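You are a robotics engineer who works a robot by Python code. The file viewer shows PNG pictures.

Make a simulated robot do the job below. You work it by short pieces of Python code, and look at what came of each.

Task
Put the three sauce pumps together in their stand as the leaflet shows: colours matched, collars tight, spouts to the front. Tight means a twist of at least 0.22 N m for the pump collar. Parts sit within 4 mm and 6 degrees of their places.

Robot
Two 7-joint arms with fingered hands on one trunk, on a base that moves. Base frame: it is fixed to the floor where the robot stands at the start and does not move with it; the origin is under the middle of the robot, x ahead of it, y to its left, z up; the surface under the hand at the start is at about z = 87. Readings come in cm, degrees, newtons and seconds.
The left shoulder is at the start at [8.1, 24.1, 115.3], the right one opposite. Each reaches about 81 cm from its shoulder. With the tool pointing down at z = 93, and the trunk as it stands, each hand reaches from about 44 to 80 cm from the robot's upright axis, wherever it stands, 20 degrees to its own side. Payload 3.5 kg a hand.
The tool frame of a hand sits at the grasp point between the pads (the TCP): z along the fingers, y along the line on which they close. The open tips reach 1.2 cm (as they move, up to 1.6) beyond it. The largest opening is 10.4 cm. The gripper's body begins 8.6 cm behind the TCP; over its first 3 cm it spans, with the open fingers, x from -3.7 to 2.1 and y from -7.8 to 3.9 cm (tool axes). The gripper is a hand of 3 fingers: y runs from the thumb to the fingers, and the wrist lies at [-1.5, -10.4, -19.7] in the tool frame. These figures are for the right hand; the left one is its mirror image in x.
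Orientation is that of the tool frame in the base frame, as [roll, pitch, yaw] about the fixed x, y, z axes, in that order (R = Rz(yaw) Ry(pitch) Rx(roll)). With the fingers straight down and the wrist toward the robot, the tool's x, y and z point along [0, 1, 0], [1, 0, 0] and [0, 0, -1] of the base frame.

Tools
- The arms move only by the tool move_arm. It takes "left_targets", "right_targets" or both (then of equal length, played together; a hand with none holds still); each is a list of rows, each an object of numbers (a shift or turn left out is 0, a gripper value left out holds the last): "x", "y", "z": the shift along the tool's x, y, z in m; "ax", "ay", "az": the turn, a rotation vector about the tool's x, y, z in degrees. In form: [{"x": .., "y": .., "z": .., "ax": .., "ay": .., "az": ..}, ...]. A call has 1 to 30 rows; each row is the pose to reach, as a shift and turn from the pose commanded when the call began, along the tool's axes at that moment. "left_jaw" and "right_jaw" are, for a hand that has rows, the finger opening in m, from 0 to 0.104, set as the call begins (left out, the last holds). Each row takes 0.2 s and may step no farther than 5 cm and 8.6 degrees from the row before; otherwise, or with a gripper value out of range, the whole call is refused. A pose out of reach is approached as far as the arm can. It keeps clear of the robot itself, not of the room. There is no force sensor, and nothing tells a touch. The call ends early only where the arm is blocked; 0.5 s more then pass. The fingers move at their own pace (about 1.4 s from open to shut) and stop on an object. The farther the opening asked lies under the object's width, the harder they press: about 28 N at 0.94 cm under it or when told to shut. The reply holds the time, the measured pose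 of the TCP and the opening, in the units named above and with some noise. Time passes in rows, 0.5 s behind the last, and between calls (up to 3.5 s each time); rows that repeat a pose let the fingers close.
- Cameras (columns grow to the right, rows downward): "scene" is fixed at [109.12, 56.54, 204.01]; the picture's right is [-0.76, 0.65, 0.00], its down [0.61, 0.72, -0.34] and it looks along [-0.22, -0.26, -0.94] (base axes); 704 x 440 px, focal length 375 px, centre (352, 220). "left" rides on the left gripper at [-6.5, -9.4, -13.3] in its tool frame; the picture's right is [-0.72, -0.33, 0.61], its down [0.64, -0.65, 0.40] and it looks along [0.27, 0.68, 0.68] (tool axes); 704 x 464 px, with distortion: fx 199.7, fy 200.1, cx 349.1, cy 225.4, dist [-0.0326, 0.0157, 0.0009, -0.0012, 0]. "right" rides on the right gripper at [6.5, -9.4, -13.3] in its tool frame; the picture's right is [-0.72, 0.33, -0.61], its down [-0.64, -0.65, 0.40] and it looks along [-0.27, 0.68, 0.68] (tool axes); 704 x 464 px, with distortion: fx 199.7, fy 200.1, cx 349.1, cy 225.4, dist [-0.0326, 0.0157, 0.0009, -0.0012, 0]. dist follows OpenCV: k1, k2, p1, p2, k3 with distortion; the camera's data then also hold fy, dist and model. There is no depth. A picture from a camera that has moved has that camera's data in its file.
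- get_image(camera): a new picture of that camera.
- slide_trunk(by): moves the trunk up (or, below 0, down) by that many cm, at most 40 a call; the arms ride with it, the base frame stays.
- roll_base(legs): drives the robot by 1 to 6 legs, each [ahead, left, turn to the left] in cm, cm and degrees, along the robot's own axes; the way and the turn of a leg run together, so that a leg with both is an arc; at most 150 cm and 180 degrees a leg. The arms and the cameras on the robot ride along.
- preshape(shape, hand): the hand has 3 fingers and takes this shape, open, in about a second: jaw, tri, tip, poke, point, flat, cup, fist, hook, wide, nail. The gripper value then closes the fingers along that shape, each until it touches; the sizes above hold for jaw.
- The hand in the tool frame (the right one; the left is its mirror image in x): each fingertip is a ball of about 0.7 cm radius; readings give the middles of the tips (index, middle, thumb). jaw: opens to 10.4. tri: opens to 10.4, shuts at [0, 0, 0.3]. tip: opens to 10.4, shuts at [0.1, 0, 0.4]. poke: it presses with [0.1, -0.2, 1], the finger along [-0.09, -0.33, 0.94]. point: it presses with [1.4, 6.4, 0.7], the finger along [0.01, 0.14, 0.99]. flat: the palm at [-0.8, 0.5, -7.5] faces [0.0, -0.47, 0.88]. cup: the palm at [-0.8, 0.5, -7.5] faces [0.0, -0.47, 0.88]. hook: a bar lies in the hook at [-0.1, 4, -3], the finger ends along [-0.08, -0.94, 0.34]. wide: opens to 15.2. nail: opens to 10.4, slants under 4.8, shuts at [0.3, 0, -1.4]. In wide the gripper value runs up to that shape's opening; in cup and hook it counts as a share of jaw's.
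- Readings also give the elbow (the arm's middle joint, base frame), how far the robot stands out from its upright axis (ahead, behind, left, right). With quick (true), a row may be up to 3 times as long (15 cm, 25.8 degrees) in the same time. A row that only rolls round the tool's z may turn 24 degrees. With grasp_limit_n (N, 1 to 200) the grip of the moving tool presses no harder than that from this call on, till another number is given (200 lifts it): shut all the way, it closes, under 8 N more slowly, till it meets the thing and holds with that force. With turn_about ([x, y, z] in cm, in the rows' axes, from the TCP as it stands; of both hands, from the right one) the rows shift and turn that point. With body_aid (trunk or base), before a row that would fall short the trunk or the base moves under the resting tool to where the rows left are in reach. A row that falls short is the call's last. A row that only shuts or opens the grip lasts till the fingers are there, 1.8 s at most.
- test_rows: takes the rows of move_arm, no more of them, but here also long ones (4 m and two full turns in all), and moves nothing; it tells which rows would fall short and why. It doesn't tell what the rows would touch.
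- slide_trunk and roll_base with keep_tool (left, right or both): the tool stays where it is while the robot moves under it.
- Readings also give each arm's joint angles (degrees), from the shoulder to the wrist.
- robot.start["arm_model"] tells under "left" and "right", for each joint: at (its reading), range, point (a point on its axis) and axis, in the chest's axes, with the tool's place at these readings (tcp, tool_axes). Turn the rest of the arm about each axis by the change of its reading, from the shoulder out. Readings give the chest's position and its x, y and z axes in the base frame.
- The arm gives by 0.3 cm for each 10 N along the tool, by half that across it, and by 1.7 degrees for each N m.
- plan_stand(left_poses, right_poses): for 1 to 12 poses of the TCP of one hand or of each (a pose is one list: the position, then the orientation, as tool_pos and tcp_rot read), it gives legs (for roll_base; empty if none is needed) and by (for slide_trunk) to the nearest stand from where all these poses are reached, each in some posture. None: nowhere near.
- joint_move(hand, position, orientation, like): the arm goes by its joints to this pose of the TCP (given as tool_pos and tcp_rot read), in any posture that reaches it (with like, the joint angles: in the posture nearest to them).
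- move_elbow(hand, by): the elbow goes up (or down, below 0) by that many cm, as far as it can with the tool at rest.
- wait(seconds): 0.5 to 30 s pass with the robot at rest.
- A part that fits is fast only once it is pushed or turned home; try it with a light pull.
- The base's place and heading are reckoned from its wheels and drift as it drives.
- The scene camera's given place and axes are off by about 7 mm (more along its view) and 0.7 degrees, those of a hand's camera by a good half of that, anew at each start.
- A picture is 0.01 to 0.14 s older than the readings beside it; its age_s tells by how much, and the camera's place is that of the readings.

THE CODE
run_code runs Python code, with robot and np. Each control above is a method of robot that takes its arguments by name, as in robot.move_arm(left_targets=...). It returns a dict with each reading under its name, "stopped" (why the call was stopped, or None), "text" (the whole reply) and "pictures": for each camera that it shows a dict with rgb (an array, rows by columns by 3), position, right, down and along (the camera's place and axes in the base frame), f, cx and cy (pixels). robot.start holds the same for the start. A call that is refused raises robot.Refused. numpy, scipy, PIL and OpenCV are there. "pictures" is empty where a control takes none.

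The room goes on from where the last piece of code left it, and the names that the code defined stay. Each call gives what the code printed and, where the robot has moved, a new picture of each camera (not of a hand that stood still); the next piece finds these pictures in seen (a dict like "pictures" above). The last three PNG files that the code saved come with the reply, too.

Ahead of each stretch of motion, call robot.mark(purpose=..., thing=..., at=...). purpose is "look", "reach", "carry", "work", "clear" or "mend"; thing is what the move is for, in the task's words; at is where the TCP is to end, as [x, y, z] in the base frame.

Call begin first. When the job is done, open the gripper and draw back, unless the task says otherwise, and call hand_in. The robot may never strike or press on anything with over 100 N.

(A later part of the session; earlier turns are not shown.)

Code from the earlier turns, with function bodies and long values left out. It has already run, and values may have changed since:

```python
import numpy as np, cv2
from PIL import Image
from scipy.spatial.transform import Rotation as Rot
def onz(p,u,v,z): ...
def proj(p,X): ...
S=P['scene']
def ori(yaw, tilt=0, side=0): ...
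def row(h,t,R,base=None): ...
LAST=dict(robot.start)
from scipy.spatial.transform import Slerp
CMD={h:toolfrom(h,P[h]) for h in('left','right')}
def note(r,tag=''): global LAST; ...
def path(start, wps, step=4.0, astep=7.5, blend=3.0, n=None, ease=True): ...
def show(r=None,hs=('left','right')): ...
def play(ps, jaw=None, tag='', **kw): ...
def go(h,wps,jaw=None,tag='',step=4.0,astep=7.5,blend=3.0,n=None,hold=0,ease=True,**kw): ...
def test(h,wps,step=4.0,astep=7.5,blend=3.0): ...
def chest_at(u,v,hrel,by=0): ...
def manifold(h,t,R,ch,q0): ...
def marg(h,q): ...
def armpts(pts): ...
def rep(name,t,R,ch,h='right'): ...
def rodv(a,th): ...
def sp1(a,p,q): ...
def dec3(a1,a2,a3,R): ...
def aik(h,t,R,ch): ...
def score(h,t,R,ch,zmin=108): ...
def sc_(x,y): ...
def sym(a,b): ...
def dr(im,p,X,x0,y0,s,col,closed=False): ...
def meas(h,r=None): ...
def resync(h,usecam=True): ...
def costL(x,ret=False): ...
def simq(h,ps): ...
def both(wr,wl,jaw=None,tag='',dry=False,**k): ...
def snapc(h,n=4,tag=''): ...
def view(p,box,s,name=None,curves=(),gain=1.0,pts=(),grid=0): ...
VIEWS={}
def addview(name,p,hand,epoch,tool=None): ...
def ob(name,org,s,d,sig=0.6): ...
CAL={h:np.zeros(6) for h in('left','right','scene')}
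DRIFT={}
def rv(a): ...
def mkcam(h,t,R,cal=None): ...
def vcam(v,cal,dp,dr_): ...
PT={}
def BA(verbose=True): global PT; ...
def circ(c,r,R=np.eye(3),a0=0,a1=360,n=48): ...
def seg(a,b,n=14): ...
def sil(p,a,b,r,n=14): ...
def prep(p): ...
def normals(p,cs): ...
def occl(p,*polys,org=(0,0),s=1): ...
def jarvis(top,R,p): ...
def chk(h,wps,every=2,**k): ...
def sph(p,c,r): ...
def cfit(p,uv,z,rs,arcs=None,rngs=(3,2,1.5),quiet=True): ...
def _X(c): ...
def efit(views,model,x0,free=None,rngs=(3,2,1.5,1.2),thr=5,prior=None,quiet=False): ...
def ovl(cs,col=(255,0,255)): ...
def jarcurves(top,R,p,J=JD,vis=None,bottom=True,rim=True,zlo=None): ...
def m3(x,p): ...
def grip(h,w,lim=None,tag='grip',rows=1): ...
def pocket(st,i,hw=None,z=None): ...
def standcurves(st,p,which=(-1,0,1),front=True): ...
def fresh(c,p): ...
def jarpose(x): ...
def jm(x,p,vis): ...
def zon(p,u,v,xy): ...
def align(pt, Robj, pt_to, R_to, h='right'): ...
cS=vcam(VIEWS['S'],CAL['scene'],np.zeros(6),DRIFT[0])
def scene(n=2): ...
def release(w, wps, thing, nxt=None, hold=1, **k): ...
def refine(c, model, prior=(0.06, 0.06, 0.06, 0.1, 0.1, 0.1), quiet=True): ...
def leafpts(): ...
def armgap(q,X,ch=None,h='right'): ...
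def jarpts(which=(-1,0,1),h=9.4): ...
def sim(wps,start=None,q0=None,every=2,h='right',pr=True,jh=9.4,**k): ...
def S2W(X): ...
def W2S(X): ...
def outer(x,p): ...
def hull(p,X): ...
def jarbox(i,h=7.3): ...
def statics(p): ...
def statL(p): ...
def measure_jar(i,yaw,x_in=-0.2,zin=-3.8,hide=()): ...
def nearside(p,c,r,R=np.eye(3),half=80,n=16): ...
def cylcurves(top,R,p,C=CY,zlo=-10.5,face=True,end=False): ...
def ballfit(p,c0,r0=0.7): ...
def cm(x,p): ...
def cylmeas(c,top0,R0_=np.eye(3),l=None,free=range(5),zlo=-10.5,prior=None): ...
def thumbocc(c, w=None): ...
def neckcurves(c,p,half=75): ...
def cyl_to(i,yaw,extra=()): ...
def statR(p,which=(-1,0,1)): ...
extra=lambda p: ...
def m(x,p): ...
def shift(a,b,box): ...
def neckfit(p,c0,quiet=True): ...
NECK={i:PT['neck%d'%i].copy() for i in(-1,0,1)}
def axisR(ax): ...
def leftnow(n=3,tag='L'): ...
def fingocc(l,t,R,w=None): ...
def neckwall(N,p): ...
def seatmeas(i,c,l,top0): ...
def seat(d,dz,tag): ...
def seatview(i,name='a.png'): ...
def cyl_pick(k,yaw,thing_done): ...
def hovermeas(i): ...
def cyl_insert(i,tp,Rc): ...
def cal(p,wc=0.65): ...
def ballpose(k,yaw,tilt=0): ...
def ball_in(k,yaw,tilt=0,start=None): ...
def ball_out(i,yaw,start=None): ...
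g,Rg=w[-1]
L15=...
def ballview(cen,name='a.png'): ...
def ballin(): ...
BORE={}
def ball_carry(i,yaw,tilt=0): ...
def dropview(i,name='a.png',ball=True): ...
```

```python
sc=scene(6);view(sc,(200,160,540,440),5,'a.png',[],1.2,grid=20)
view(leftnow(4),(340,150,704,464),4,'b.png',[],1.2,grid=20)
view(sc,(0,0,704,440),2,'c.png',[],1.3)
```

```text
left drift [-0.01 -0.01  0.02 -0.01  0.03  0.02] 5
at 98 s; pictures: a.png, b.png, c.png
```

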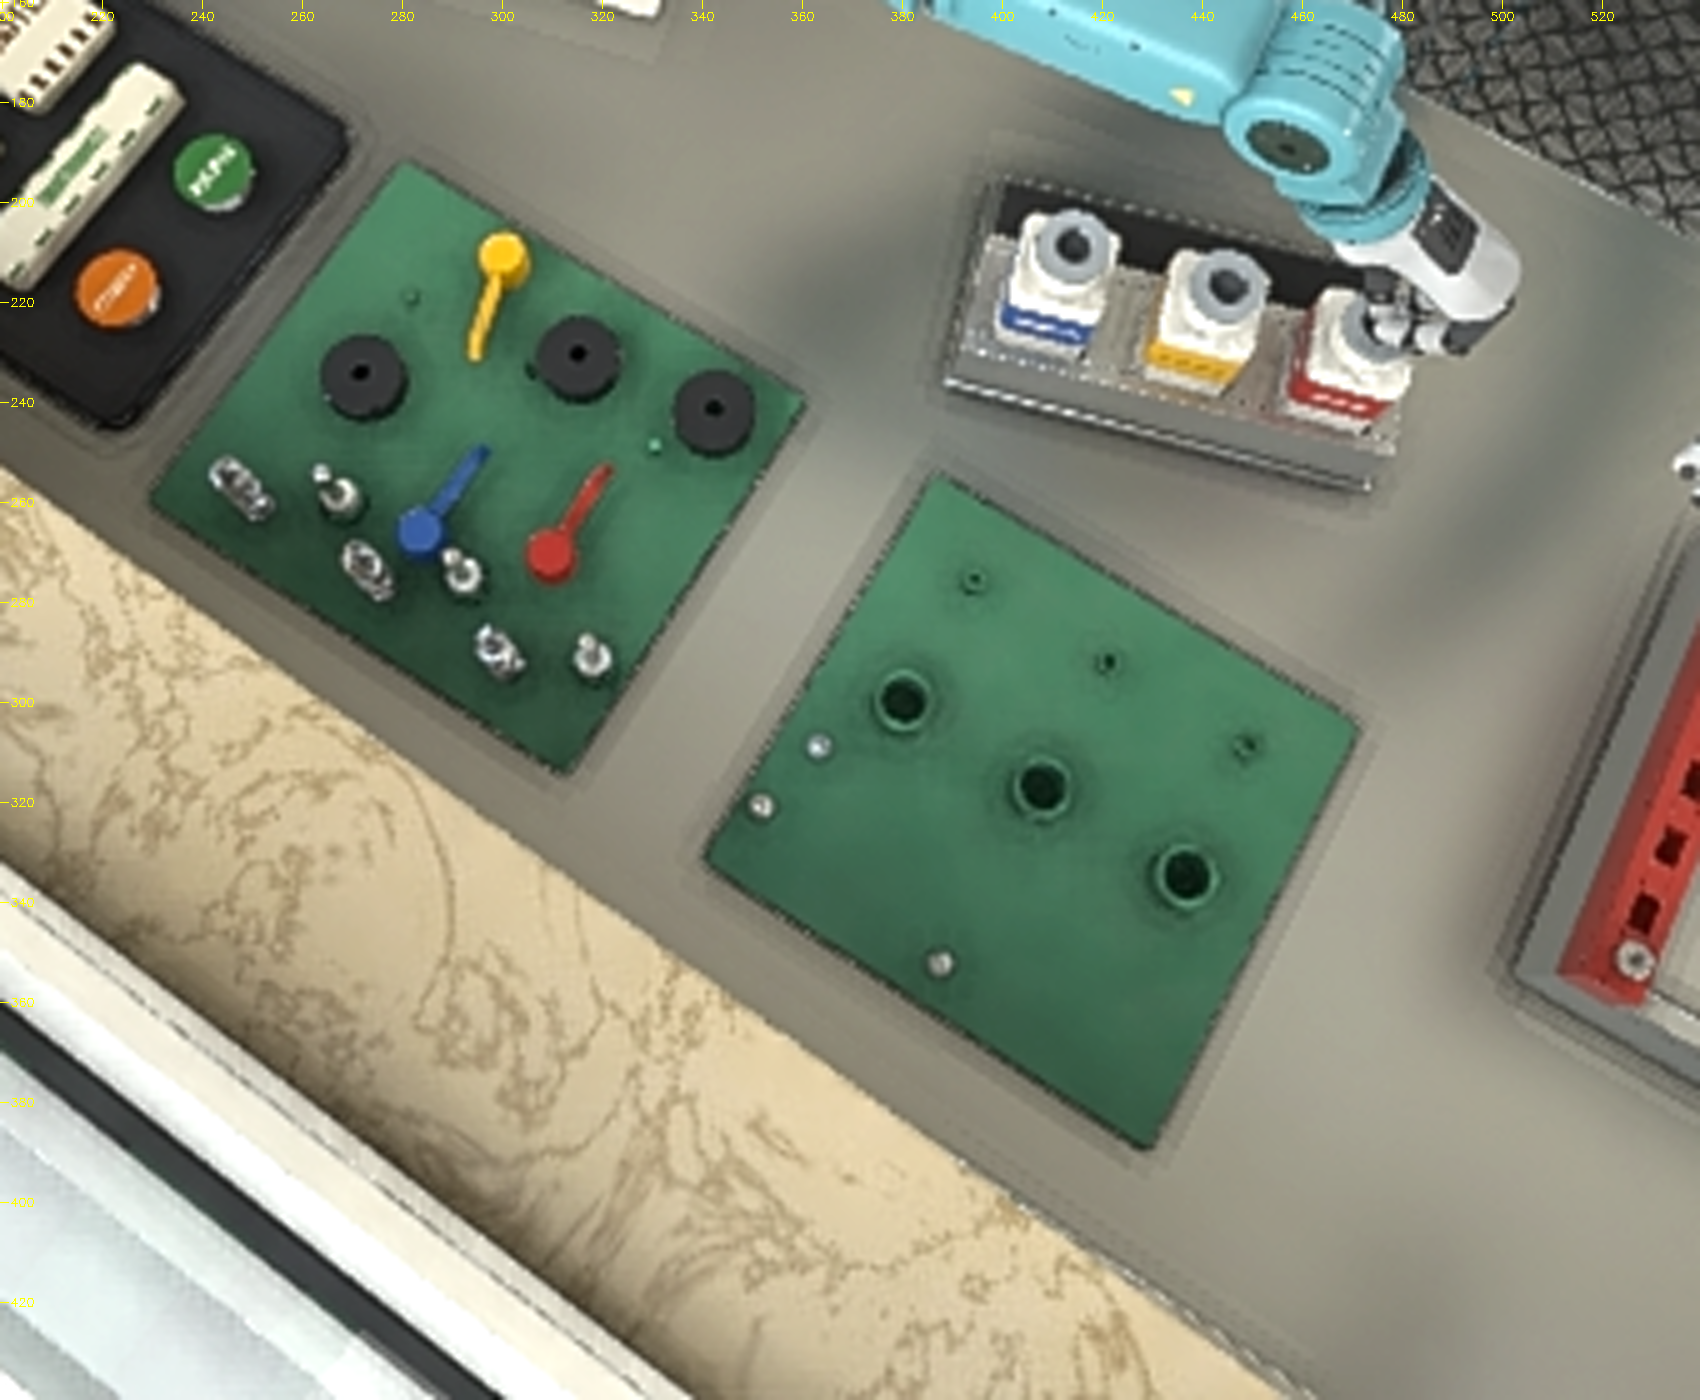

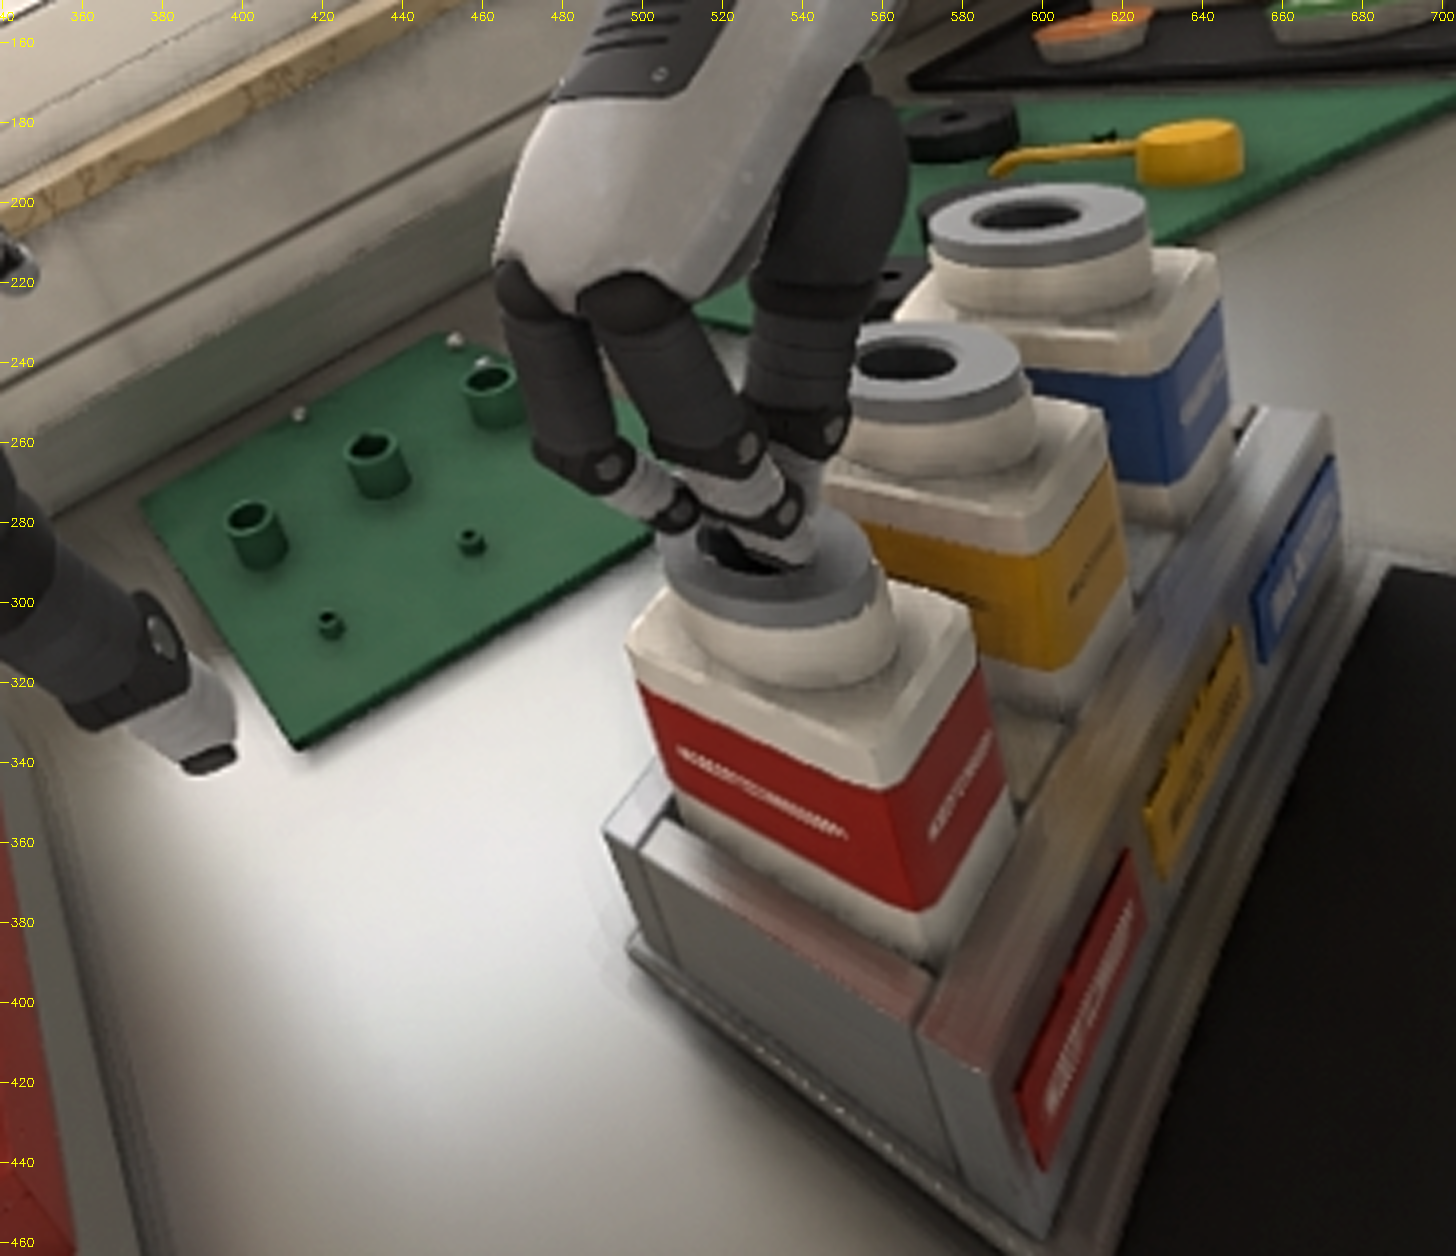

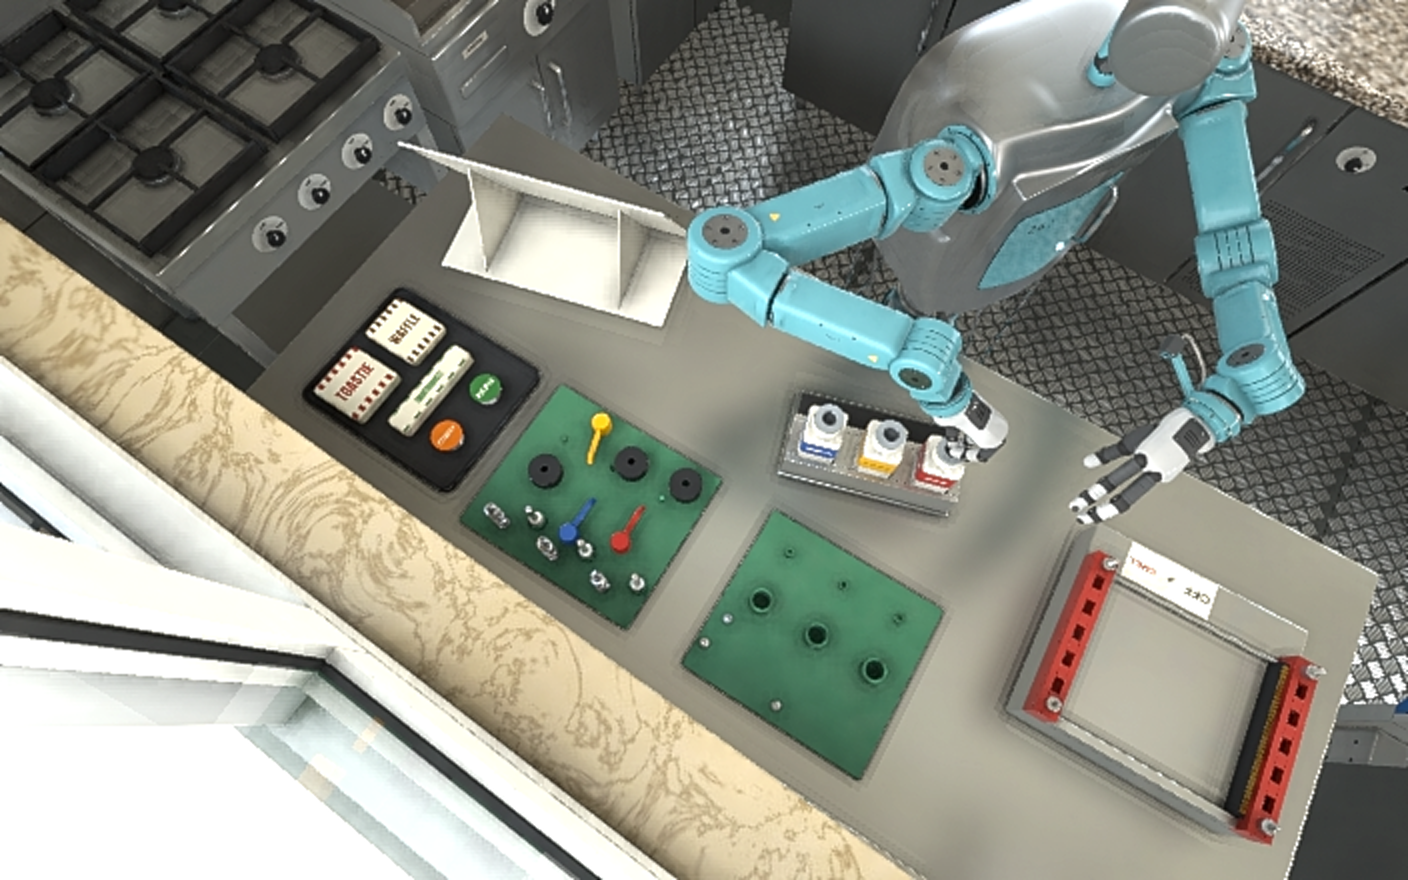

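```python
sc0={**cS,'rgb':S['rgb']}
cS=vcam(VIEWS['S'],CAL['scene'],np.zeros(6),DRIFT[0])
def blob(p,u,v,r=4):
    im=p['rgb'][int(v)-r:int(v)+r+1,int(u)-r:int(u)+r+1].astype(float);w=np.maximum(im[...,0]-np.median(im[...,0])-15,0);w=np.minimum(w,60);yy,xx=np.mgrid[-r:r+1,-r:r+1];return np.array([int(u)+(w*xx).sum()/w.sum(),int(v)+(w*yy).sum()/w.sum()])
for k,(u,v) in(('ball1',(363,308)),('ball2',(352,321)),('ball3',(387,352))):
    d=onz(cS,*blob(sc,u,v),88.84)-onz(cS,*blob(sc0,u,v),88.84);print(k,d)
    if k=='ball1': B1=PT[k]+d
Rg=ori(65);t,R=CMD['right'];g=np.r_[B1[:2],96]-Rg@[0.3,0,0]
w=[(t+[0,0,3],R),(t+[9,-1,3],ori(100)),(g+[-2,0,3],Rg),(g,Rg)]
if test('right',w,blend=2.5):
    robot.mark(purpose='mend',thing='valve ball',at=[float(g[0]),float(g[1]),88.5])
    go('right',w,blend=2.5,tag='backB1')
    r=robot.preshape(shape='nail',hand='right');note(r,'nail');show(hs=['right']);print(LAST['right_fingertips'])
    go('right',[(g-[0,0,4.5],Rg)],jaw=2.4,step=1.0,tag='nailopen',grasp_limit_n=20);show(hs=['right']);print(LAST['right_fingertips'])
    c=ballview(B1)
```

```text
ball1 [0.33 0.07 0.  ]
ball2 [-0.03  0.05  0.  ]
ball3 [-0.02  0.04  0.  ]
13 every row is in reach
t 101.5 stopped: None
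  right [96.12, 49.32, 96.1] [-179.8, 0.0, 155.1] w 9.54 q [83.0, 91.1, -91.8, 59.0, 114.5, -42.9, -27.4] elbow [72.24, 21.7, 121.55] | cmd [96.52 49.29 96.  ]
[[0.06, 5.01, 0.52], [-0.84, -0.6, -4.37], [0.0, -5.26, 0.33]]
t 103.3 stopped: None
  right [96.35, 49.18, 91.51] [-179.8, 0.0, 155.0] w 2.73 q [76.7, 87.5, -95.7, 54.2, 126.8, -36.3, -35.8] elbow [72.06, 23.14, 120.68] | cmd [96.52 49.29 91.5 ]
[[0.29, 2.01, -1.36], [-0.86, -0.43, -4.8], [0.2, -2.19, -1.49]]
at 103 s; pictures: scene, right, a.png
```

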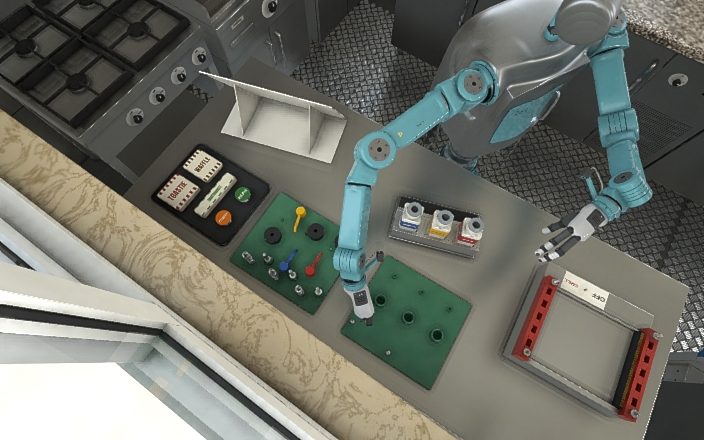

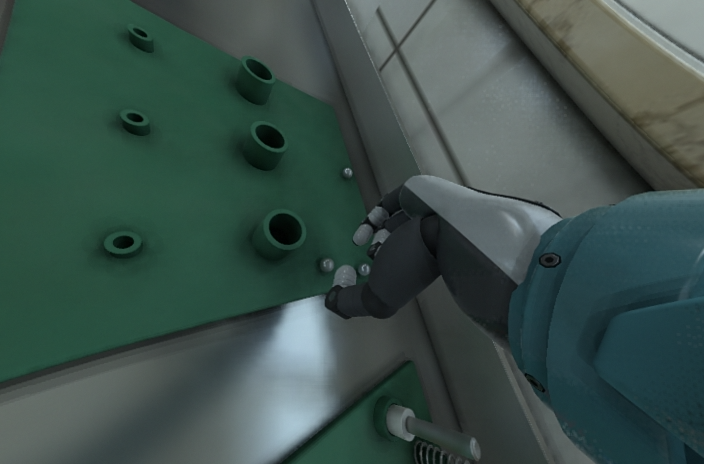

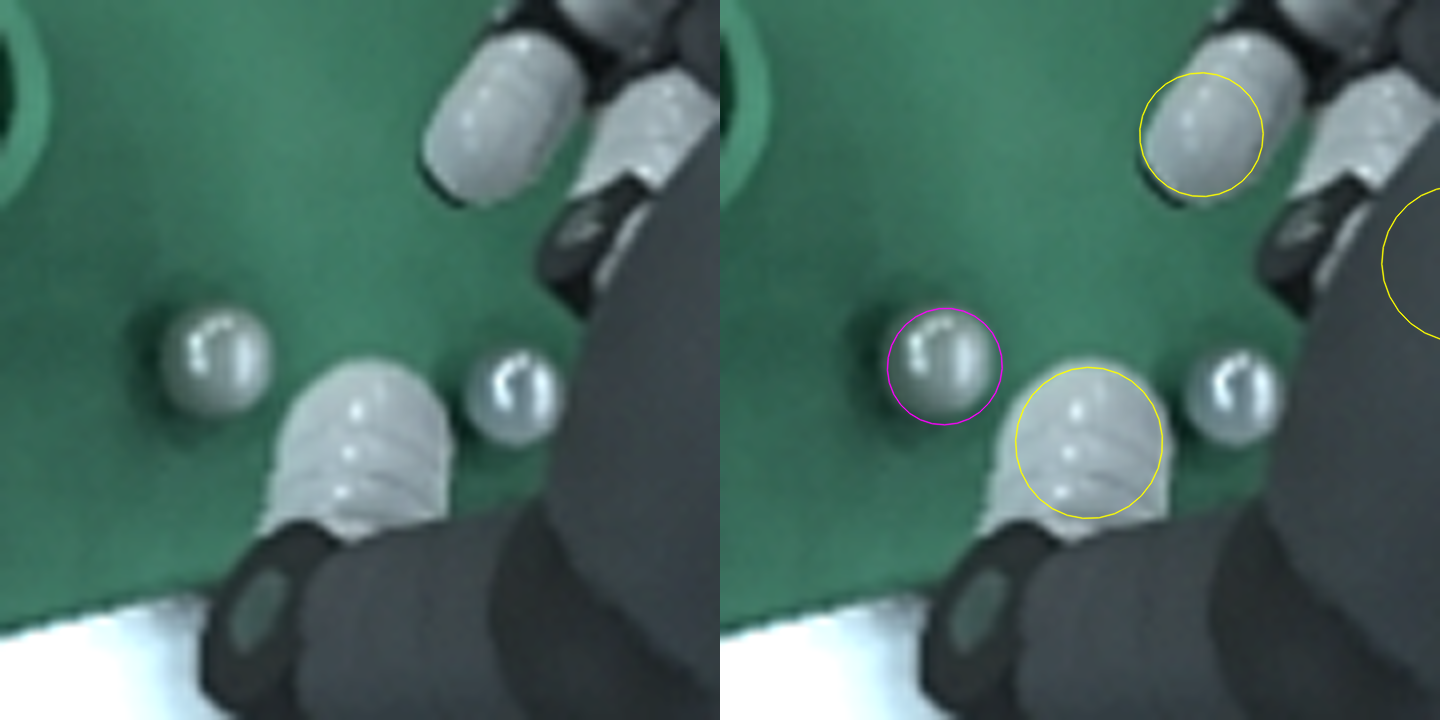

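```python
def ballrel(c,c0):
    x=efit([c],lambda x,p:[sph(p,[x[0],x[1],88.84],0.67)],c0[:2],rngs=(3,2,1.5),quiet=True);return np.r_[x,88.84]
def nailmid():
    I,M,T=np.array(LAST['right_fingertips']);return (I+T)/2+[0,0.06,0]
NM=np.array([0.26,-0.03,-1.42])
t,R=c['tool'];b=ballrel(c,B1);print(b,b-B1);d=b-(t+R@NM);t0,R0c=CMD['right']
g=t0+[d[0],d[1],0];g[2]=87.95
go('right',[(g,R0c)],step=1.3,tag='naildown');show(hs=['right']);print(LAST['right_fingertips'])
c=ballview(b);t,R=c['tool'];b=ballrel(c,b);print('ball in tool',R.T@(b-t),nailmid())
```

```text
[96.1  49.46 88.84] [-0.15  0.04  0.01]
t 104.5 stopped: None
  right [96.47, 49.55, 88.18] [-179.8, 0.0, 155.1] w 2.32 q [70.4, 83.4, -96.6, 49.4, 137.6, -32.6, -43.5] elbow [72.31, 25.0, 119.19] | cmd [96.44 49.41 87.95]
[[0.27, 2.05, -1.36], [-0.86, -0.43, -4.8], [0.22, -2.04, -1.47]]
ball in tool [ 0.29 -0.27 -0.83] [ 0.24  0.06 -1.42]
at 104 s; pictures: scene, right, a.png
```

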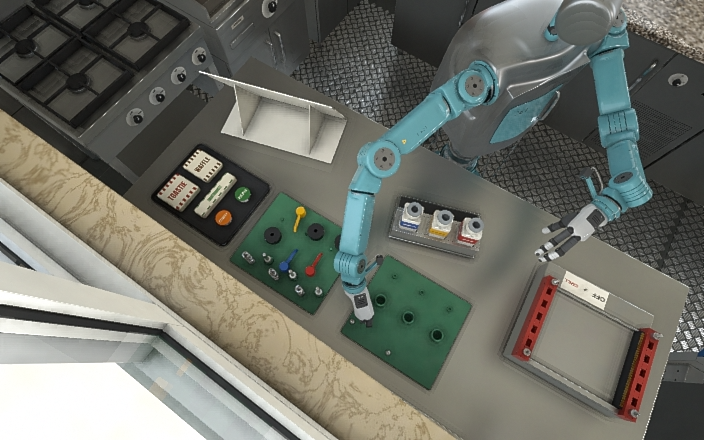

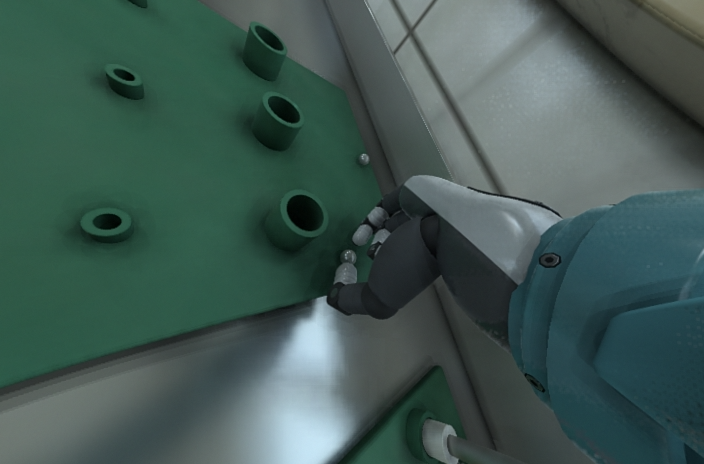

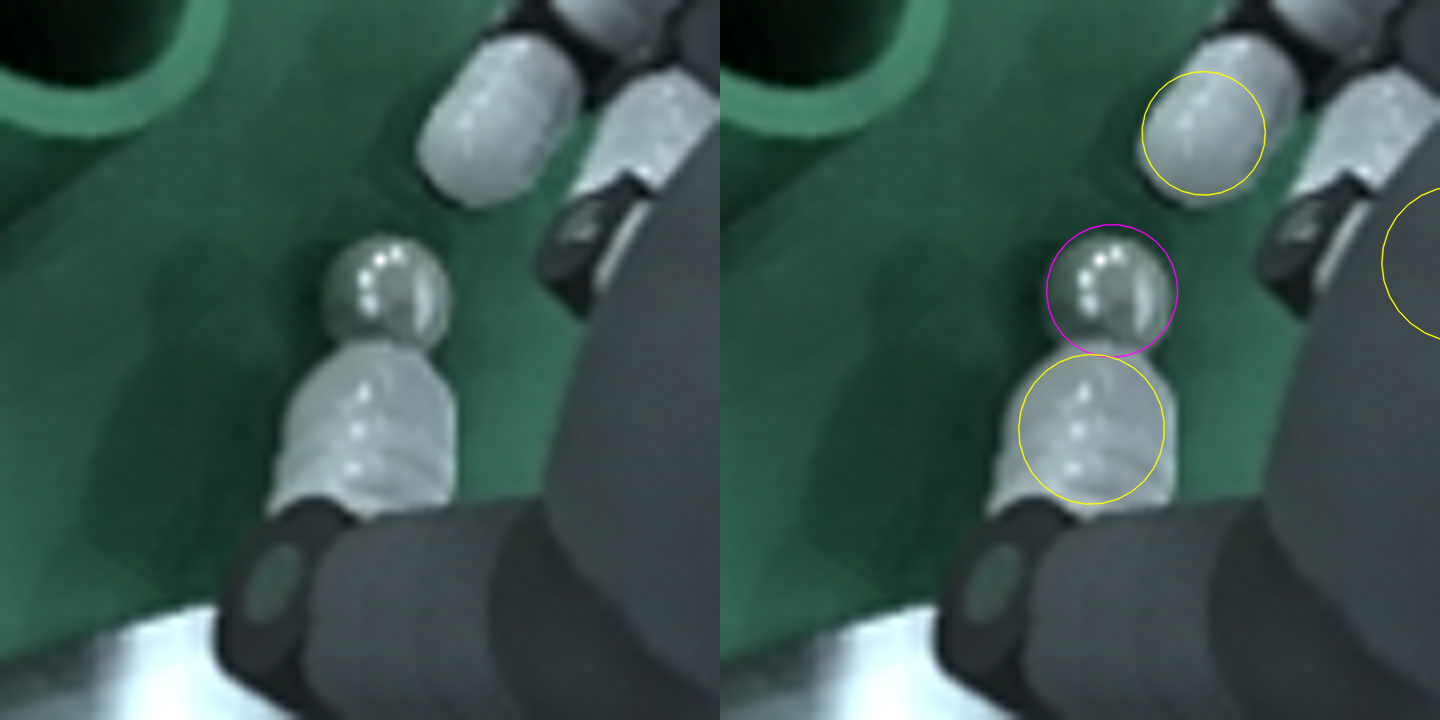

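```python
t0,R0c=CMD['right'];g=t0+R0c@[0,-0.25,0];g[2]=87.35
play({'right':[((t0+g)/2,R0c),(g,R0c)]},tag='nailtouch');show(hs=['right']);print(LAST['right_fingertips'])
c=ballview(b,'b.png');t,R=c['tool'];b2=ballrel(c,b);d=R.T@(b2-t);print('ball in tool',d,nailmid())
if abs(d[0]-0.26)<0.2 and abs(d[1])<0.4:
    grip('right',0,5);show(hs=['right']);print(LAST['right_fingertips']);c=ballview(b2)
```

```text
t 105.3 stopped: None
  right [96.28, 49.3, 87.5] [-179.9, 0.0, 155.0] w 2.33 q [68.9, 83.2, -96.5, 49.3, 139.6, -31.6, -44.9] elbow [72.44, 24.69, 119.13] | cmd [96.34 49.18 87.35]
[[0.27, 2.05, -1.36], [-0.86, -0.43, -4.8], [0.22, -2.04, -1.47]]
ball in tool [ 0.25 -0.05 -1.45] [ 0.24  0.06 -1.42]
t 106.8 stopped: None
  right [96.27, 49.29, 87.47] [-179.8, 0.0, 155.1] w 0.91 q [68.9, 83.2, -96.5, 49.3, 139.5, -31.6, -44.9] elbow [72.44, 24.69, 119.13] | cmd [96.34 49.18 87.35]
[[0.38, 1.05, -1.33], [-0.88, -0.43, -5.19], [0.29, -1.42, -1.56]]
at 107 s; pictures: scene, right, b.png, a.png
```

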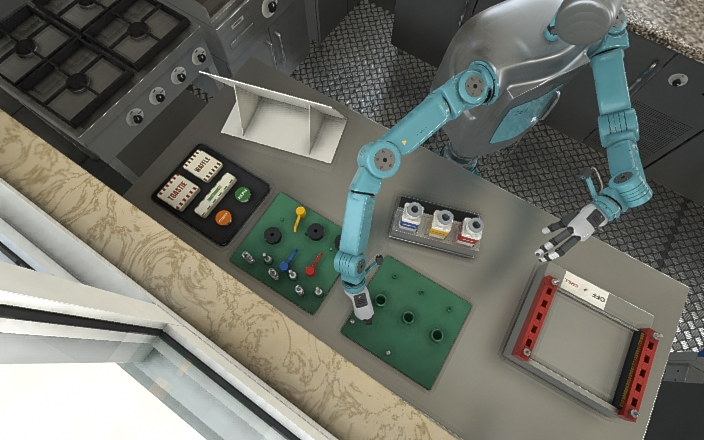

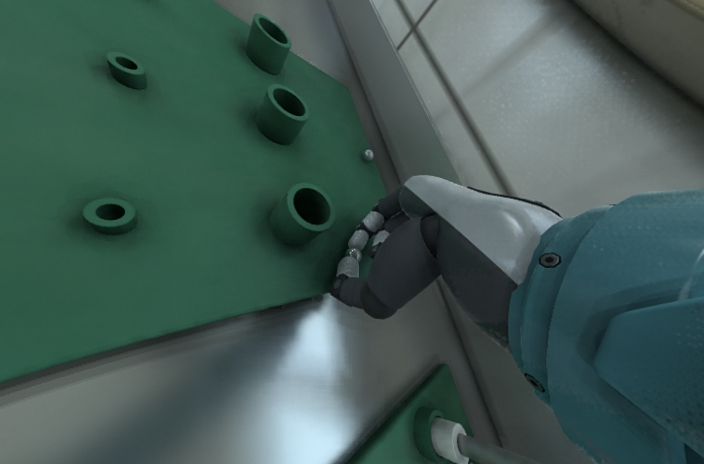

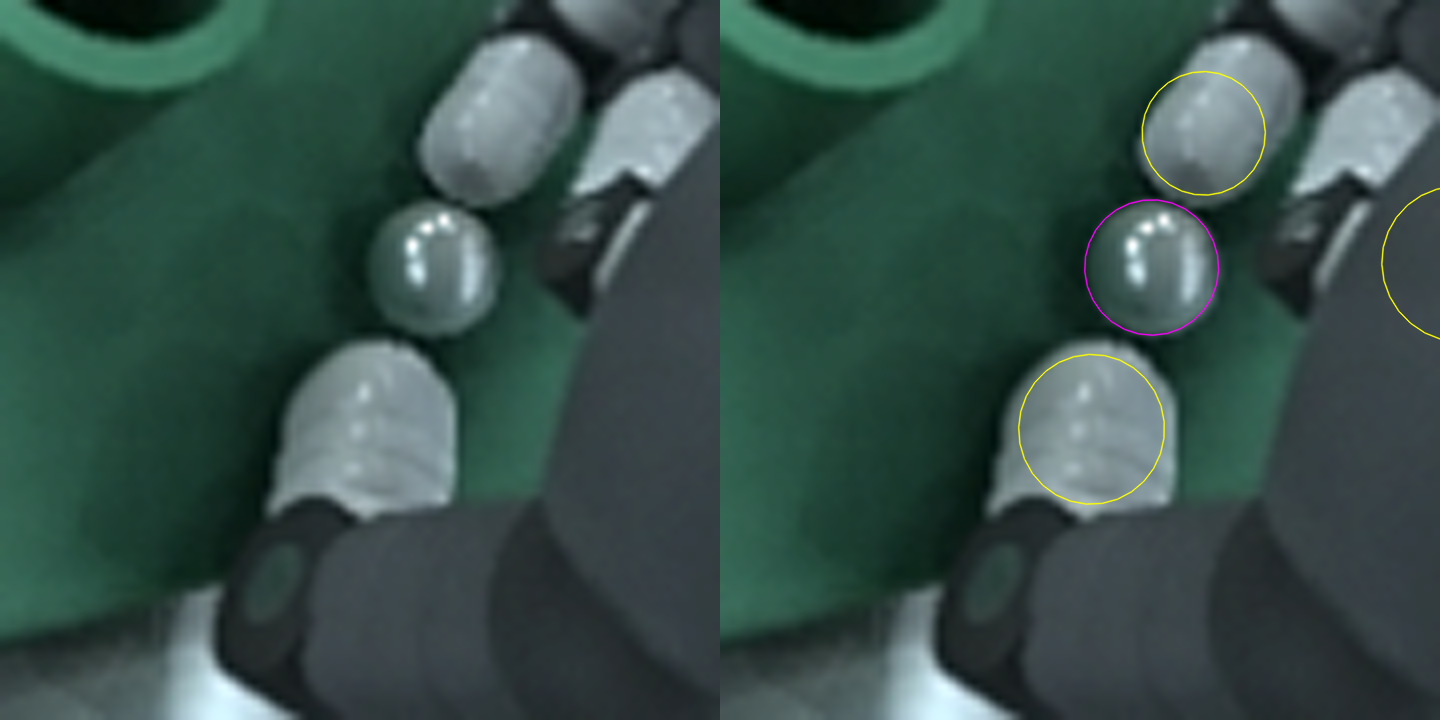

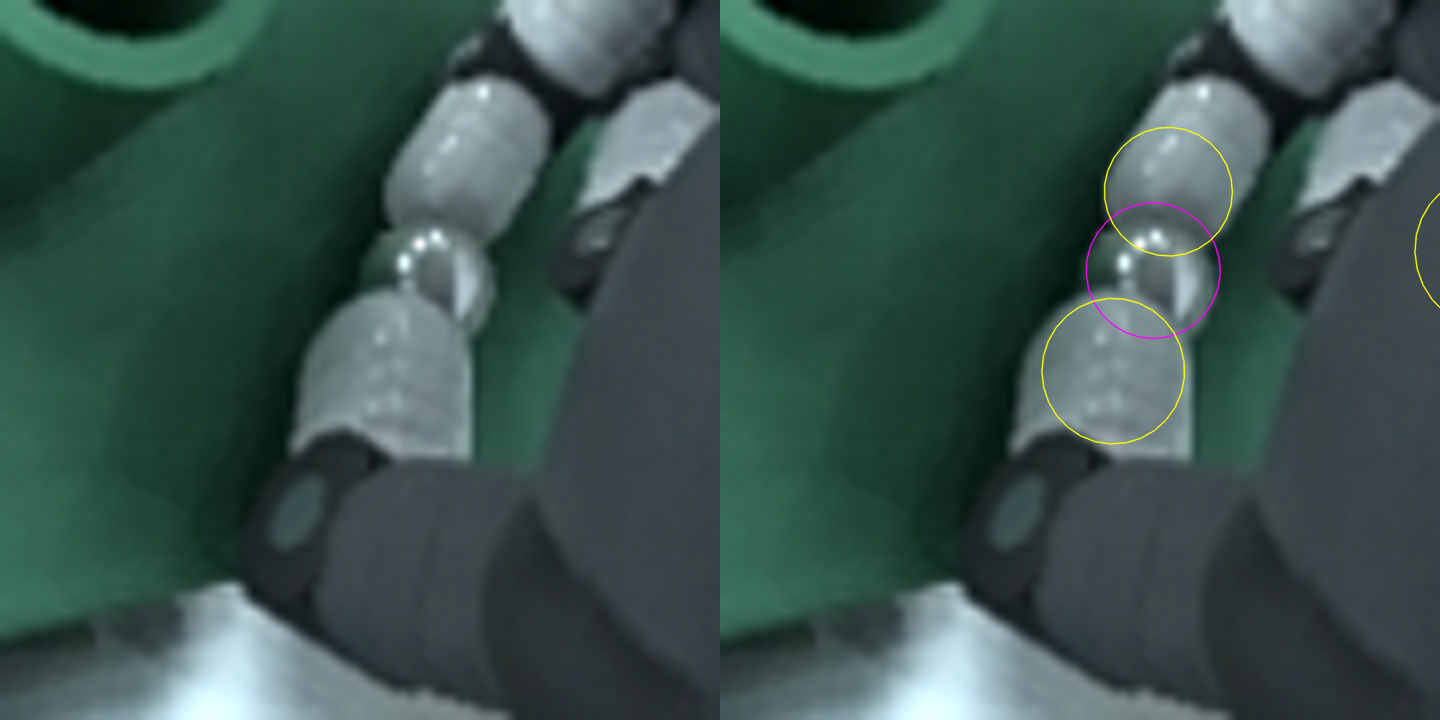

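```python
t0,R0c=CMD['right'];robot.mark(purpose='carry',thing='valve ball',at=(BORE[1]+[0,0,-0.3]).tolist())
play({'right':[(t0+[0,0,.8],R0c),(t0+[0,0,1.6],R0c)]},tag='liftball');show(hs=['right']);print(LAST['right_fingertips'])
t,R=CMD['right'];c=ballview(t+R@nailmid())
```

```text
t 107.7 stopped: None
  right [96.25, 49.1, 89.1] [-180.0, 0.2, 155.1] w 0.85 q [71.6, 85.5, -95.9, 52.4, 133.7, -32.8, -40.4] elbow [72.18, 24.02, 119.67] | cmd [96.34 49.18 88.95]
[[0.38, 1.05, -1.33], [-0.86, -0.39, -5.71], [0.29, -1.42, -1.56]]
at 108 s; pictures: scene, right, a.png
```

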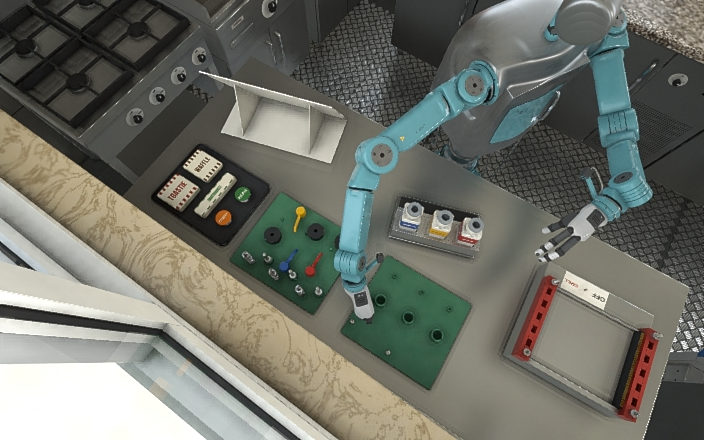

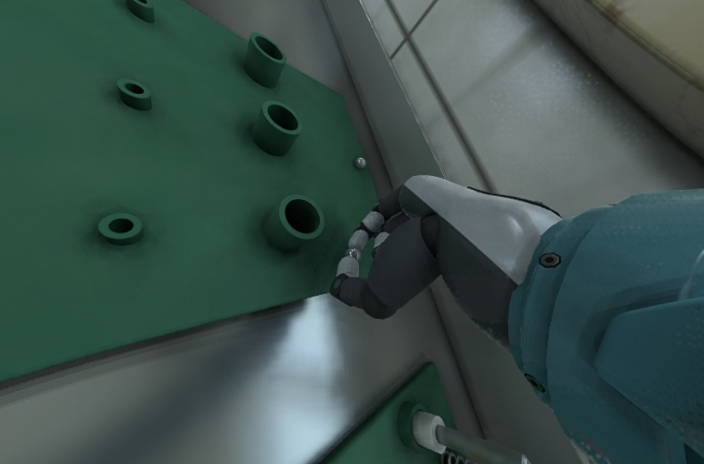

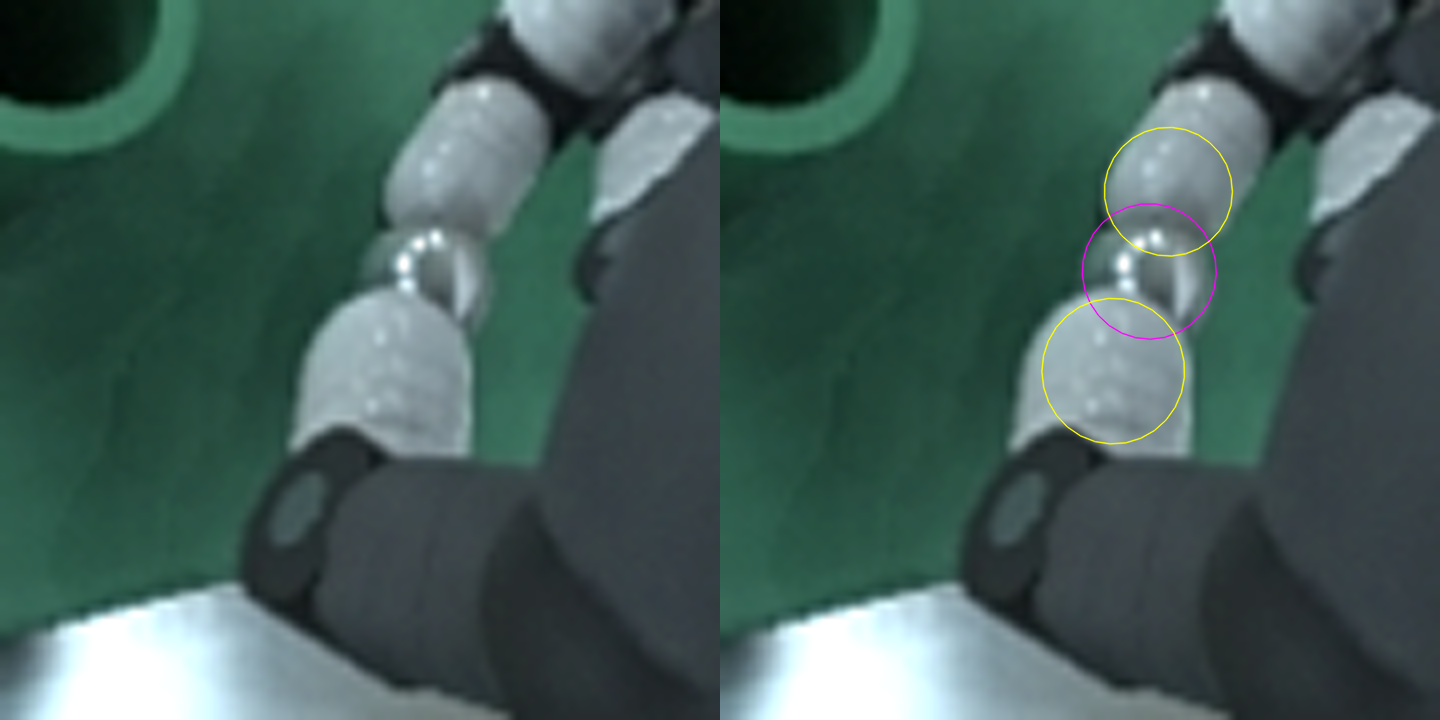

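```python
import inspect
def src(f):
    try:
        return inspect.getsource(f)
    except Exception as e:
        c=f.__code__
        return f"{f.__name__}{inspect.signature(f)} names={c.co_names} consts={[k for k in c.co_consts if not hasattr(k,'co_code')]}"
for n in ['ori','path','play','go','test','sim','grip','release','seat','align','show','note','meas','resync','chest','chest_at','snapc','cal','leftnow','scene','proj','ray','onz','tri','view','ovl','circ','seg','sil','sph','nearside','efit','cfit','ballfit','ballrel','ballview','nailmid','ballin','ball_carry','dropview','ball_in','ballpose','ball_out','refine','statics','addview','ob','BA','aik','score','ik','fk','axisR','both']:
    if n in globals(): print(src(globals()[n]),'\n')
```

```text
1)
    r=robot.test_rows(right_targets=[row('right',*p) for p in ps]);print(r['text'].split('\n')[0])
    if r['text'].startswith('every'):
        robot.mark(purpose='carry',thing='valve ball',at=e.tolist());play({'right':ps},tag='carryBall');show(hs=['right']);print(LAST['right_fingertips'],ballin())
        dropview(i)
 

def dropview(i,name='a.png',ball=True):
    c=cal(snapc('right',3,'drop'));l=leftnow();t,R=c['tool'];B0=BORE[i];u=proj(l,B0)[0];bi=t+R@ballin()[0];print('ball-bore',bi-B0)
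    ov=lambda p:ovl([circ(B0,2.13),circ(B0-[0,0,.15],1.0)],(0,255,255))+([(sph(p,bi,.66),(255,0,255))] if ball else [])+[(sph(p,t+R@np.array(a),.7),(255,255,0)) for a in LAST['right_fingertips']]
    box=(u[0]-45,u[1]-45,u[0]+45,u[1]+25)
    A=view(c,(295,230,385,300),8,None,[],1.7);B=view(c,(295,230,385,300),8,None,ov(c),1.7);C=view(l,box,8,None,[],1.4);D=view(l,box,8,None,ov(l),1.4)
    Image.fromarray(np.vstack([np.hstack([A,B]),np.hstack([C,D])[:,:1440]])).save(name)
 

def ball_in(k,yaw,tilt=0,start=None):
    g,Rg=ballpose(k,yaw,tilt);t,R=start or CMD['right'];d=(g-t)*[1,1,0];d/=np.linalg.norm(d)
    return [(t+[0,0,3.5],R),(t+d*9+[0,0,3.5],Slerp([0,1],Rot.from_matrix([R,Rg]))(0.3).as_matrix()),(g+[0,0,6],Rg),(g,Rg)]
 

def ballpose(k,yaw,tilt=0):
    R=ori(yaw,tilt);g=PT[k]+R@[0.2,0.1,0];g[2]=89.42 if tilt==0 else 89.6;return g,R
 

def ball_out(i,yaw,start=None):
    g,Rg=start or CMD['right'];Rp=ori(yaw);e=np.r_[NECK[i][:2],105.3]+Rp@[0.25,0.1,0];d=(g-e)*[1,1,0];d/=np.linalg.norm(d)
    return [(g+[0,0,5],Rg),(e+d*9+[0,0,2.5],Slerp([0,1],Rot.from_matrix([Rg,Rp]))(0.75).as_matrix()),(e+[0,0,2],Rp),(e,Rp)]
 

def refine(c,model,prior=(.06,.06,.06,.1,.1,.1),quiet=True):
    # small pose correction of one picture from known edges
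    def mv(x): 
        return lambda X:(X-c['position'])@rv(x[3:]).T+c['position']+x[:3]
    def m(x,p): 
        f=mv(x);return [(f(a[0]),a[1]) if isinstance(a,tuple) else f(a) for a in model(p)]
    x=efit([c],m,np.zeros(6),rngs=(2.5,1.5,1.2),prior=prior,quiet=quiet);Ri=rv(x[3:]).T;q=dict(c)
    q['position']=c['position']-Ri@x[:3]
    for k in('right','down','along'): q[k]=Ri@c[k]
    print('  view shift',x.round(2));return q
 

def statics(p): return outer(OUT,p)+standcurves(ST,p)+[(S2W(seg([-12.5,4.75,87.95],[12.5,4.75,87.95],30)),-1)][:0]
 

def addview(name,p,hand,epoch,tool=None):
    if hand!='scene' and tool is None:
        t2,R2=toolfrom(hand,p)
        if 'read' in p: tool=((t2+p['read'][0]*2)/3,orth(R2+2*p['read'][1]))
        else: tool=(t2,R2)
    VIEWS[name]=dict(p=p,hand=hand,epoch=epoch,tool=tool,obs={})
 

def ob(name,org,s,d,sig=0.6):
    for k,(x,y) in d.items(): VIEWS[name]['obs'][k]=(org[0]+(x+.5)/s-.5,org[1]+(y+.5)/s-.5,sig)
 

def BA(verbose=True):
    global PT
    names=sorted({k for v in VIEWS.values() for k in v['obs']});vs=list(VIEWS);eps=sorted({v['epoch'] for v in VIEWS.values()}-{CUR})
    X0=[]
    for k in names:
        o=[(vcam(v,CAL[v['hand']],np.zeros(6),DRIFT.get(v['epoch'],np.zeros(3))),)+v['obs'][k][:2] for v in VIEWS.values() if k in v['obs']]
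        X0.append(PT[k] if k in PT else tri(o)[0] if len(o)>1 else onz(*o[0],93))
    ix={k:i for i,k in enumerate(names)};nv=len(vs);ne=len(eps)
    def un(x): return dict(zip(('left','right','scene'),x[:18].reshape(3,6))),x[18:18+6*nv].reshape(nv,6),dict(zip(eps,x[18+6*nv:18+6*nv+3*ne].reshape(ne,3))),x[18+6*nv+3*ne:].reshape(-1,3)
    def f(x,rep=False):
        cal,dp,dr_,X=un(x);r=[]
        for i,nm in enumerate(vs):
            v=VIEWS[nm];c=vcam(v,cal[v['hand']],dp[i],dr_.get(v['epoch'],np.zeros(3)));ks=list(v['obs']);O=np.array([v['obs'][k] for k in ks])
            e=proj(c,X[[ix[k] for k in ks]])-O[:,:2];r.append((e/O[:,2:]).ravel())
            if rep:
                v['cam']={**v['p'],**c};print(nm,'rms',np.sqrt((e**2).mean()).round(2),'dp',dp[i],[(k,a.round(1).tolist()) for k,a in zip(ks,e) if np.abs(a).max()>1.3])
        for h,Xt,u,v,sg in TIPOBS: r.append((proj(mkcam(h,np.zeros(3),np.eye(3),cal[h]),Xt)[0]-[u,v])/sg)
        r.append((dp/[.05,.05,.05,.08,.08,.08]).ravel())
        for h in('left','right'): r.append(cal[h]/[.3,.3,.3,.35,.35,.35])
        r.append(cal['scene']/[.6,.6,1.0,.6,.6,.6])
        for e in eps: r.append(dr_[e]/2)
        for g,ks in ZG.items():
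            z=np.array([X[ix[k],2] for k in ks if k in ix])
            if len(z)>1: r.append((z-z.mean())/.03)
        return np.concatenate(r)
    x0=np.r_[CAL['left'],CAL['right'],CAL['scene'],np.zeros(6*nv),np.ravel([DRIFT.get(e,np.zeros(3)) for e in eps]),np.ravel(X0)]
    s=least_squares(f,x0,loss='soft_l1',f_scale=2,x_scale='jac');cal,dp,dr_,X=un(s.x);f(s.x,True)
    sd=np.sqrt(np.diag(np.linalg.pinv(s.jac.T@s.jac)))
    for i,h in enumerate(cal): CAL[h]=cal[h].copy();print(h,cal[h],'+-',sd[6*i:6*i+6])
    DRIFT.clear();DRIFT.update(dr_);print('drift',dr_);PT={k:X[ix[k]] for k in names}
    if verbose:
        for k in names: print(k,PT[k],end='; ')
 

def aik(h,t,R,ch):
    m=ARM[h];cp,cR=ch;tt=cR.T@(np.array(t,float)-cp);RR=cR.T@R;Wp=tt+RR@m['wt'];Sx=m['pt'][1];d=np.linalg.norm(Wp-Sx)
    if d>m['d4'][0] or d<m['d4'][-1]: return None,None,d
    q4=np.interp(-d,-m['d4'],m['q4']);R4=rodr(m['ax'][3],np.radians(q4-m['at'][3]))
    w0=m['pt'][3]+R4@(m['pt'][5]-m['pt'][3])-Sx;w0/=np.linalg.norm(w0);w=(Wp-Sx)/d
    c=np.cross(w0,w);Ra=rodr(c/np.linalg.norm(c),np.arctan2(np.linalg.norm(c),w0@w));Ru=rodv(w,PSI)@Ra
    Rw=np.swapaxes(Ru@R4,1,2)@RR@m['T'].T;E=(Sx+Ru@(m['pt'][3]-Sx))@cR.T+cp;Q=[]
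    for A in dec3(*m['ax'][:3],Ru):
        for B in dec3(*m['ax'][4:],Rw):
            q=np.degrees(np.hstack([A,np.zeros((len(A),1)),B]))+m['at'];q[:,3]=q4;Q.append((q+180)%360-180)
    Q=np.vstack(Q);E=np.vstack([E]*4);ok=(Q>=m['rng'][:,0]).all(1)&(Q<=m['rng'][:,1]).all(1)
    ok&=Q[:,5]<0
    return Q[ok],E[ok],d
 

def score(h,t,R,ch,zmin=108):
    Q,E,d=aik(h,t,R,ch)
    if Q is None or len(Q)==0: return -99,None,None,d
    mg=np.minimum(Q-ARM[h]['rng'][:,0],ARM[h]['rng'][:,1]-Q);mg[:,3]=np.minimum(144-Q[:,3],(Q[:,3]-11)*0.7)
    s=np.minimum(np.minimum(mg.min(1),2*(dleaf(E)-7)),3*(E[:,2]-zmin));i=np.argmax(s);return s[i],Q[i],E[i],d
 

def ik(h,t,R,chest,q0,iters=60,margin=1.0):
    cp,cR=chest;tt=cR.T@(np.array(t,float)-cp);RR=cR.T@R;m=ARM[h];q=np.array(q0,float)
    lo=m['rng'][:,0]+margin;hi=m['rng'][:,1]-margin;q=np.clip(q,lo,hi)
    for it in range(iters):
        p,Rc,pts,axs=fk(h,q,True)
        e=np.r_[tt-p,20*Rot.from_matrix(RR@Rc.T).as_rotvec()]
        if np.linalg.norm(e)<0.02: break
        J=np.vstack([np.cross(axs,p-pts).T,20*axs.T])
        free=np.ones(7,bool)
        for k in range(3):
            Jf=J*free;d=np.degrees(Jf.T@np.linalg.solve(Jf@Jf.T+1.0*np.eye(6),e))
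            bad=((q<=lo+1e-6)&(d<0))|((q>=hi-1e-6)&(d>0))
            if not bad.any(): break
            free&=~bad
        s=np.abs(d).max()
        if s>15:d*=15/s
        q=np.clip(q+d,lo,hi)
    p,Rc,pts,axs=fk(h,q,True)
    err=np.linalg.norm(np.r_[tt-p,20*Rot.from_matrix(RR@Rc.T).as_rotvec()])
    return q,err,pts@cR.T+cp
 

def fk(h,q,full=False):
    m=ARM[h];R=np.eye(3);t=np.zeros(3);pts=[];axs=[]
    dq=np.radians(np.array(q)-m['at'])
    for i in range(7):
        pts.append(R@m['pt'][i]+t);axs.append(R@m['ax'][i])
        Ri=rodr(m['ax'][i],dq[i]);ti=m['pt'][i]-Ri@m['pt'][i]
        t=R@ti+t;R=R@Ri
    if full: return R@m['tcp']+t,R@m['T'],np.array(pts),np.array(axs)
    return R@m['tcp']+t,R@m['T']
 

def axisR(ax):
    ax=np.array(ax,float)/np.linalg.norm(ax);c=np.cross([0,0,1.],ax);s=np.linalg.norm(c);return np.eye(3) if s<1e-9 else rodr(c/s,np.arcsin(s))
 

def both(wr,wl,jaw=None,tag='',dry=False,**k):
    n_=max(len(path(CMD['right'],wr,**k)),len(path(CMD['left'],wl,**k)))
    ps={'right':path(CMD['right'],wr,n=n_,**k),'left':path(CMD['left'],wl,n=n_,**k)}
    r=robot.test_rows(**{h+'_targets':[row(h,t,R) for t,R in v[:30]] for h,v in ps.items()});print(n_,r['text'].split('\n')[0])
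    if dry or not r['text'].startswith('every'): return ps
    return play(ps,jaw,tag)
at 108 s; pictures: none, as the robot has not moved
```

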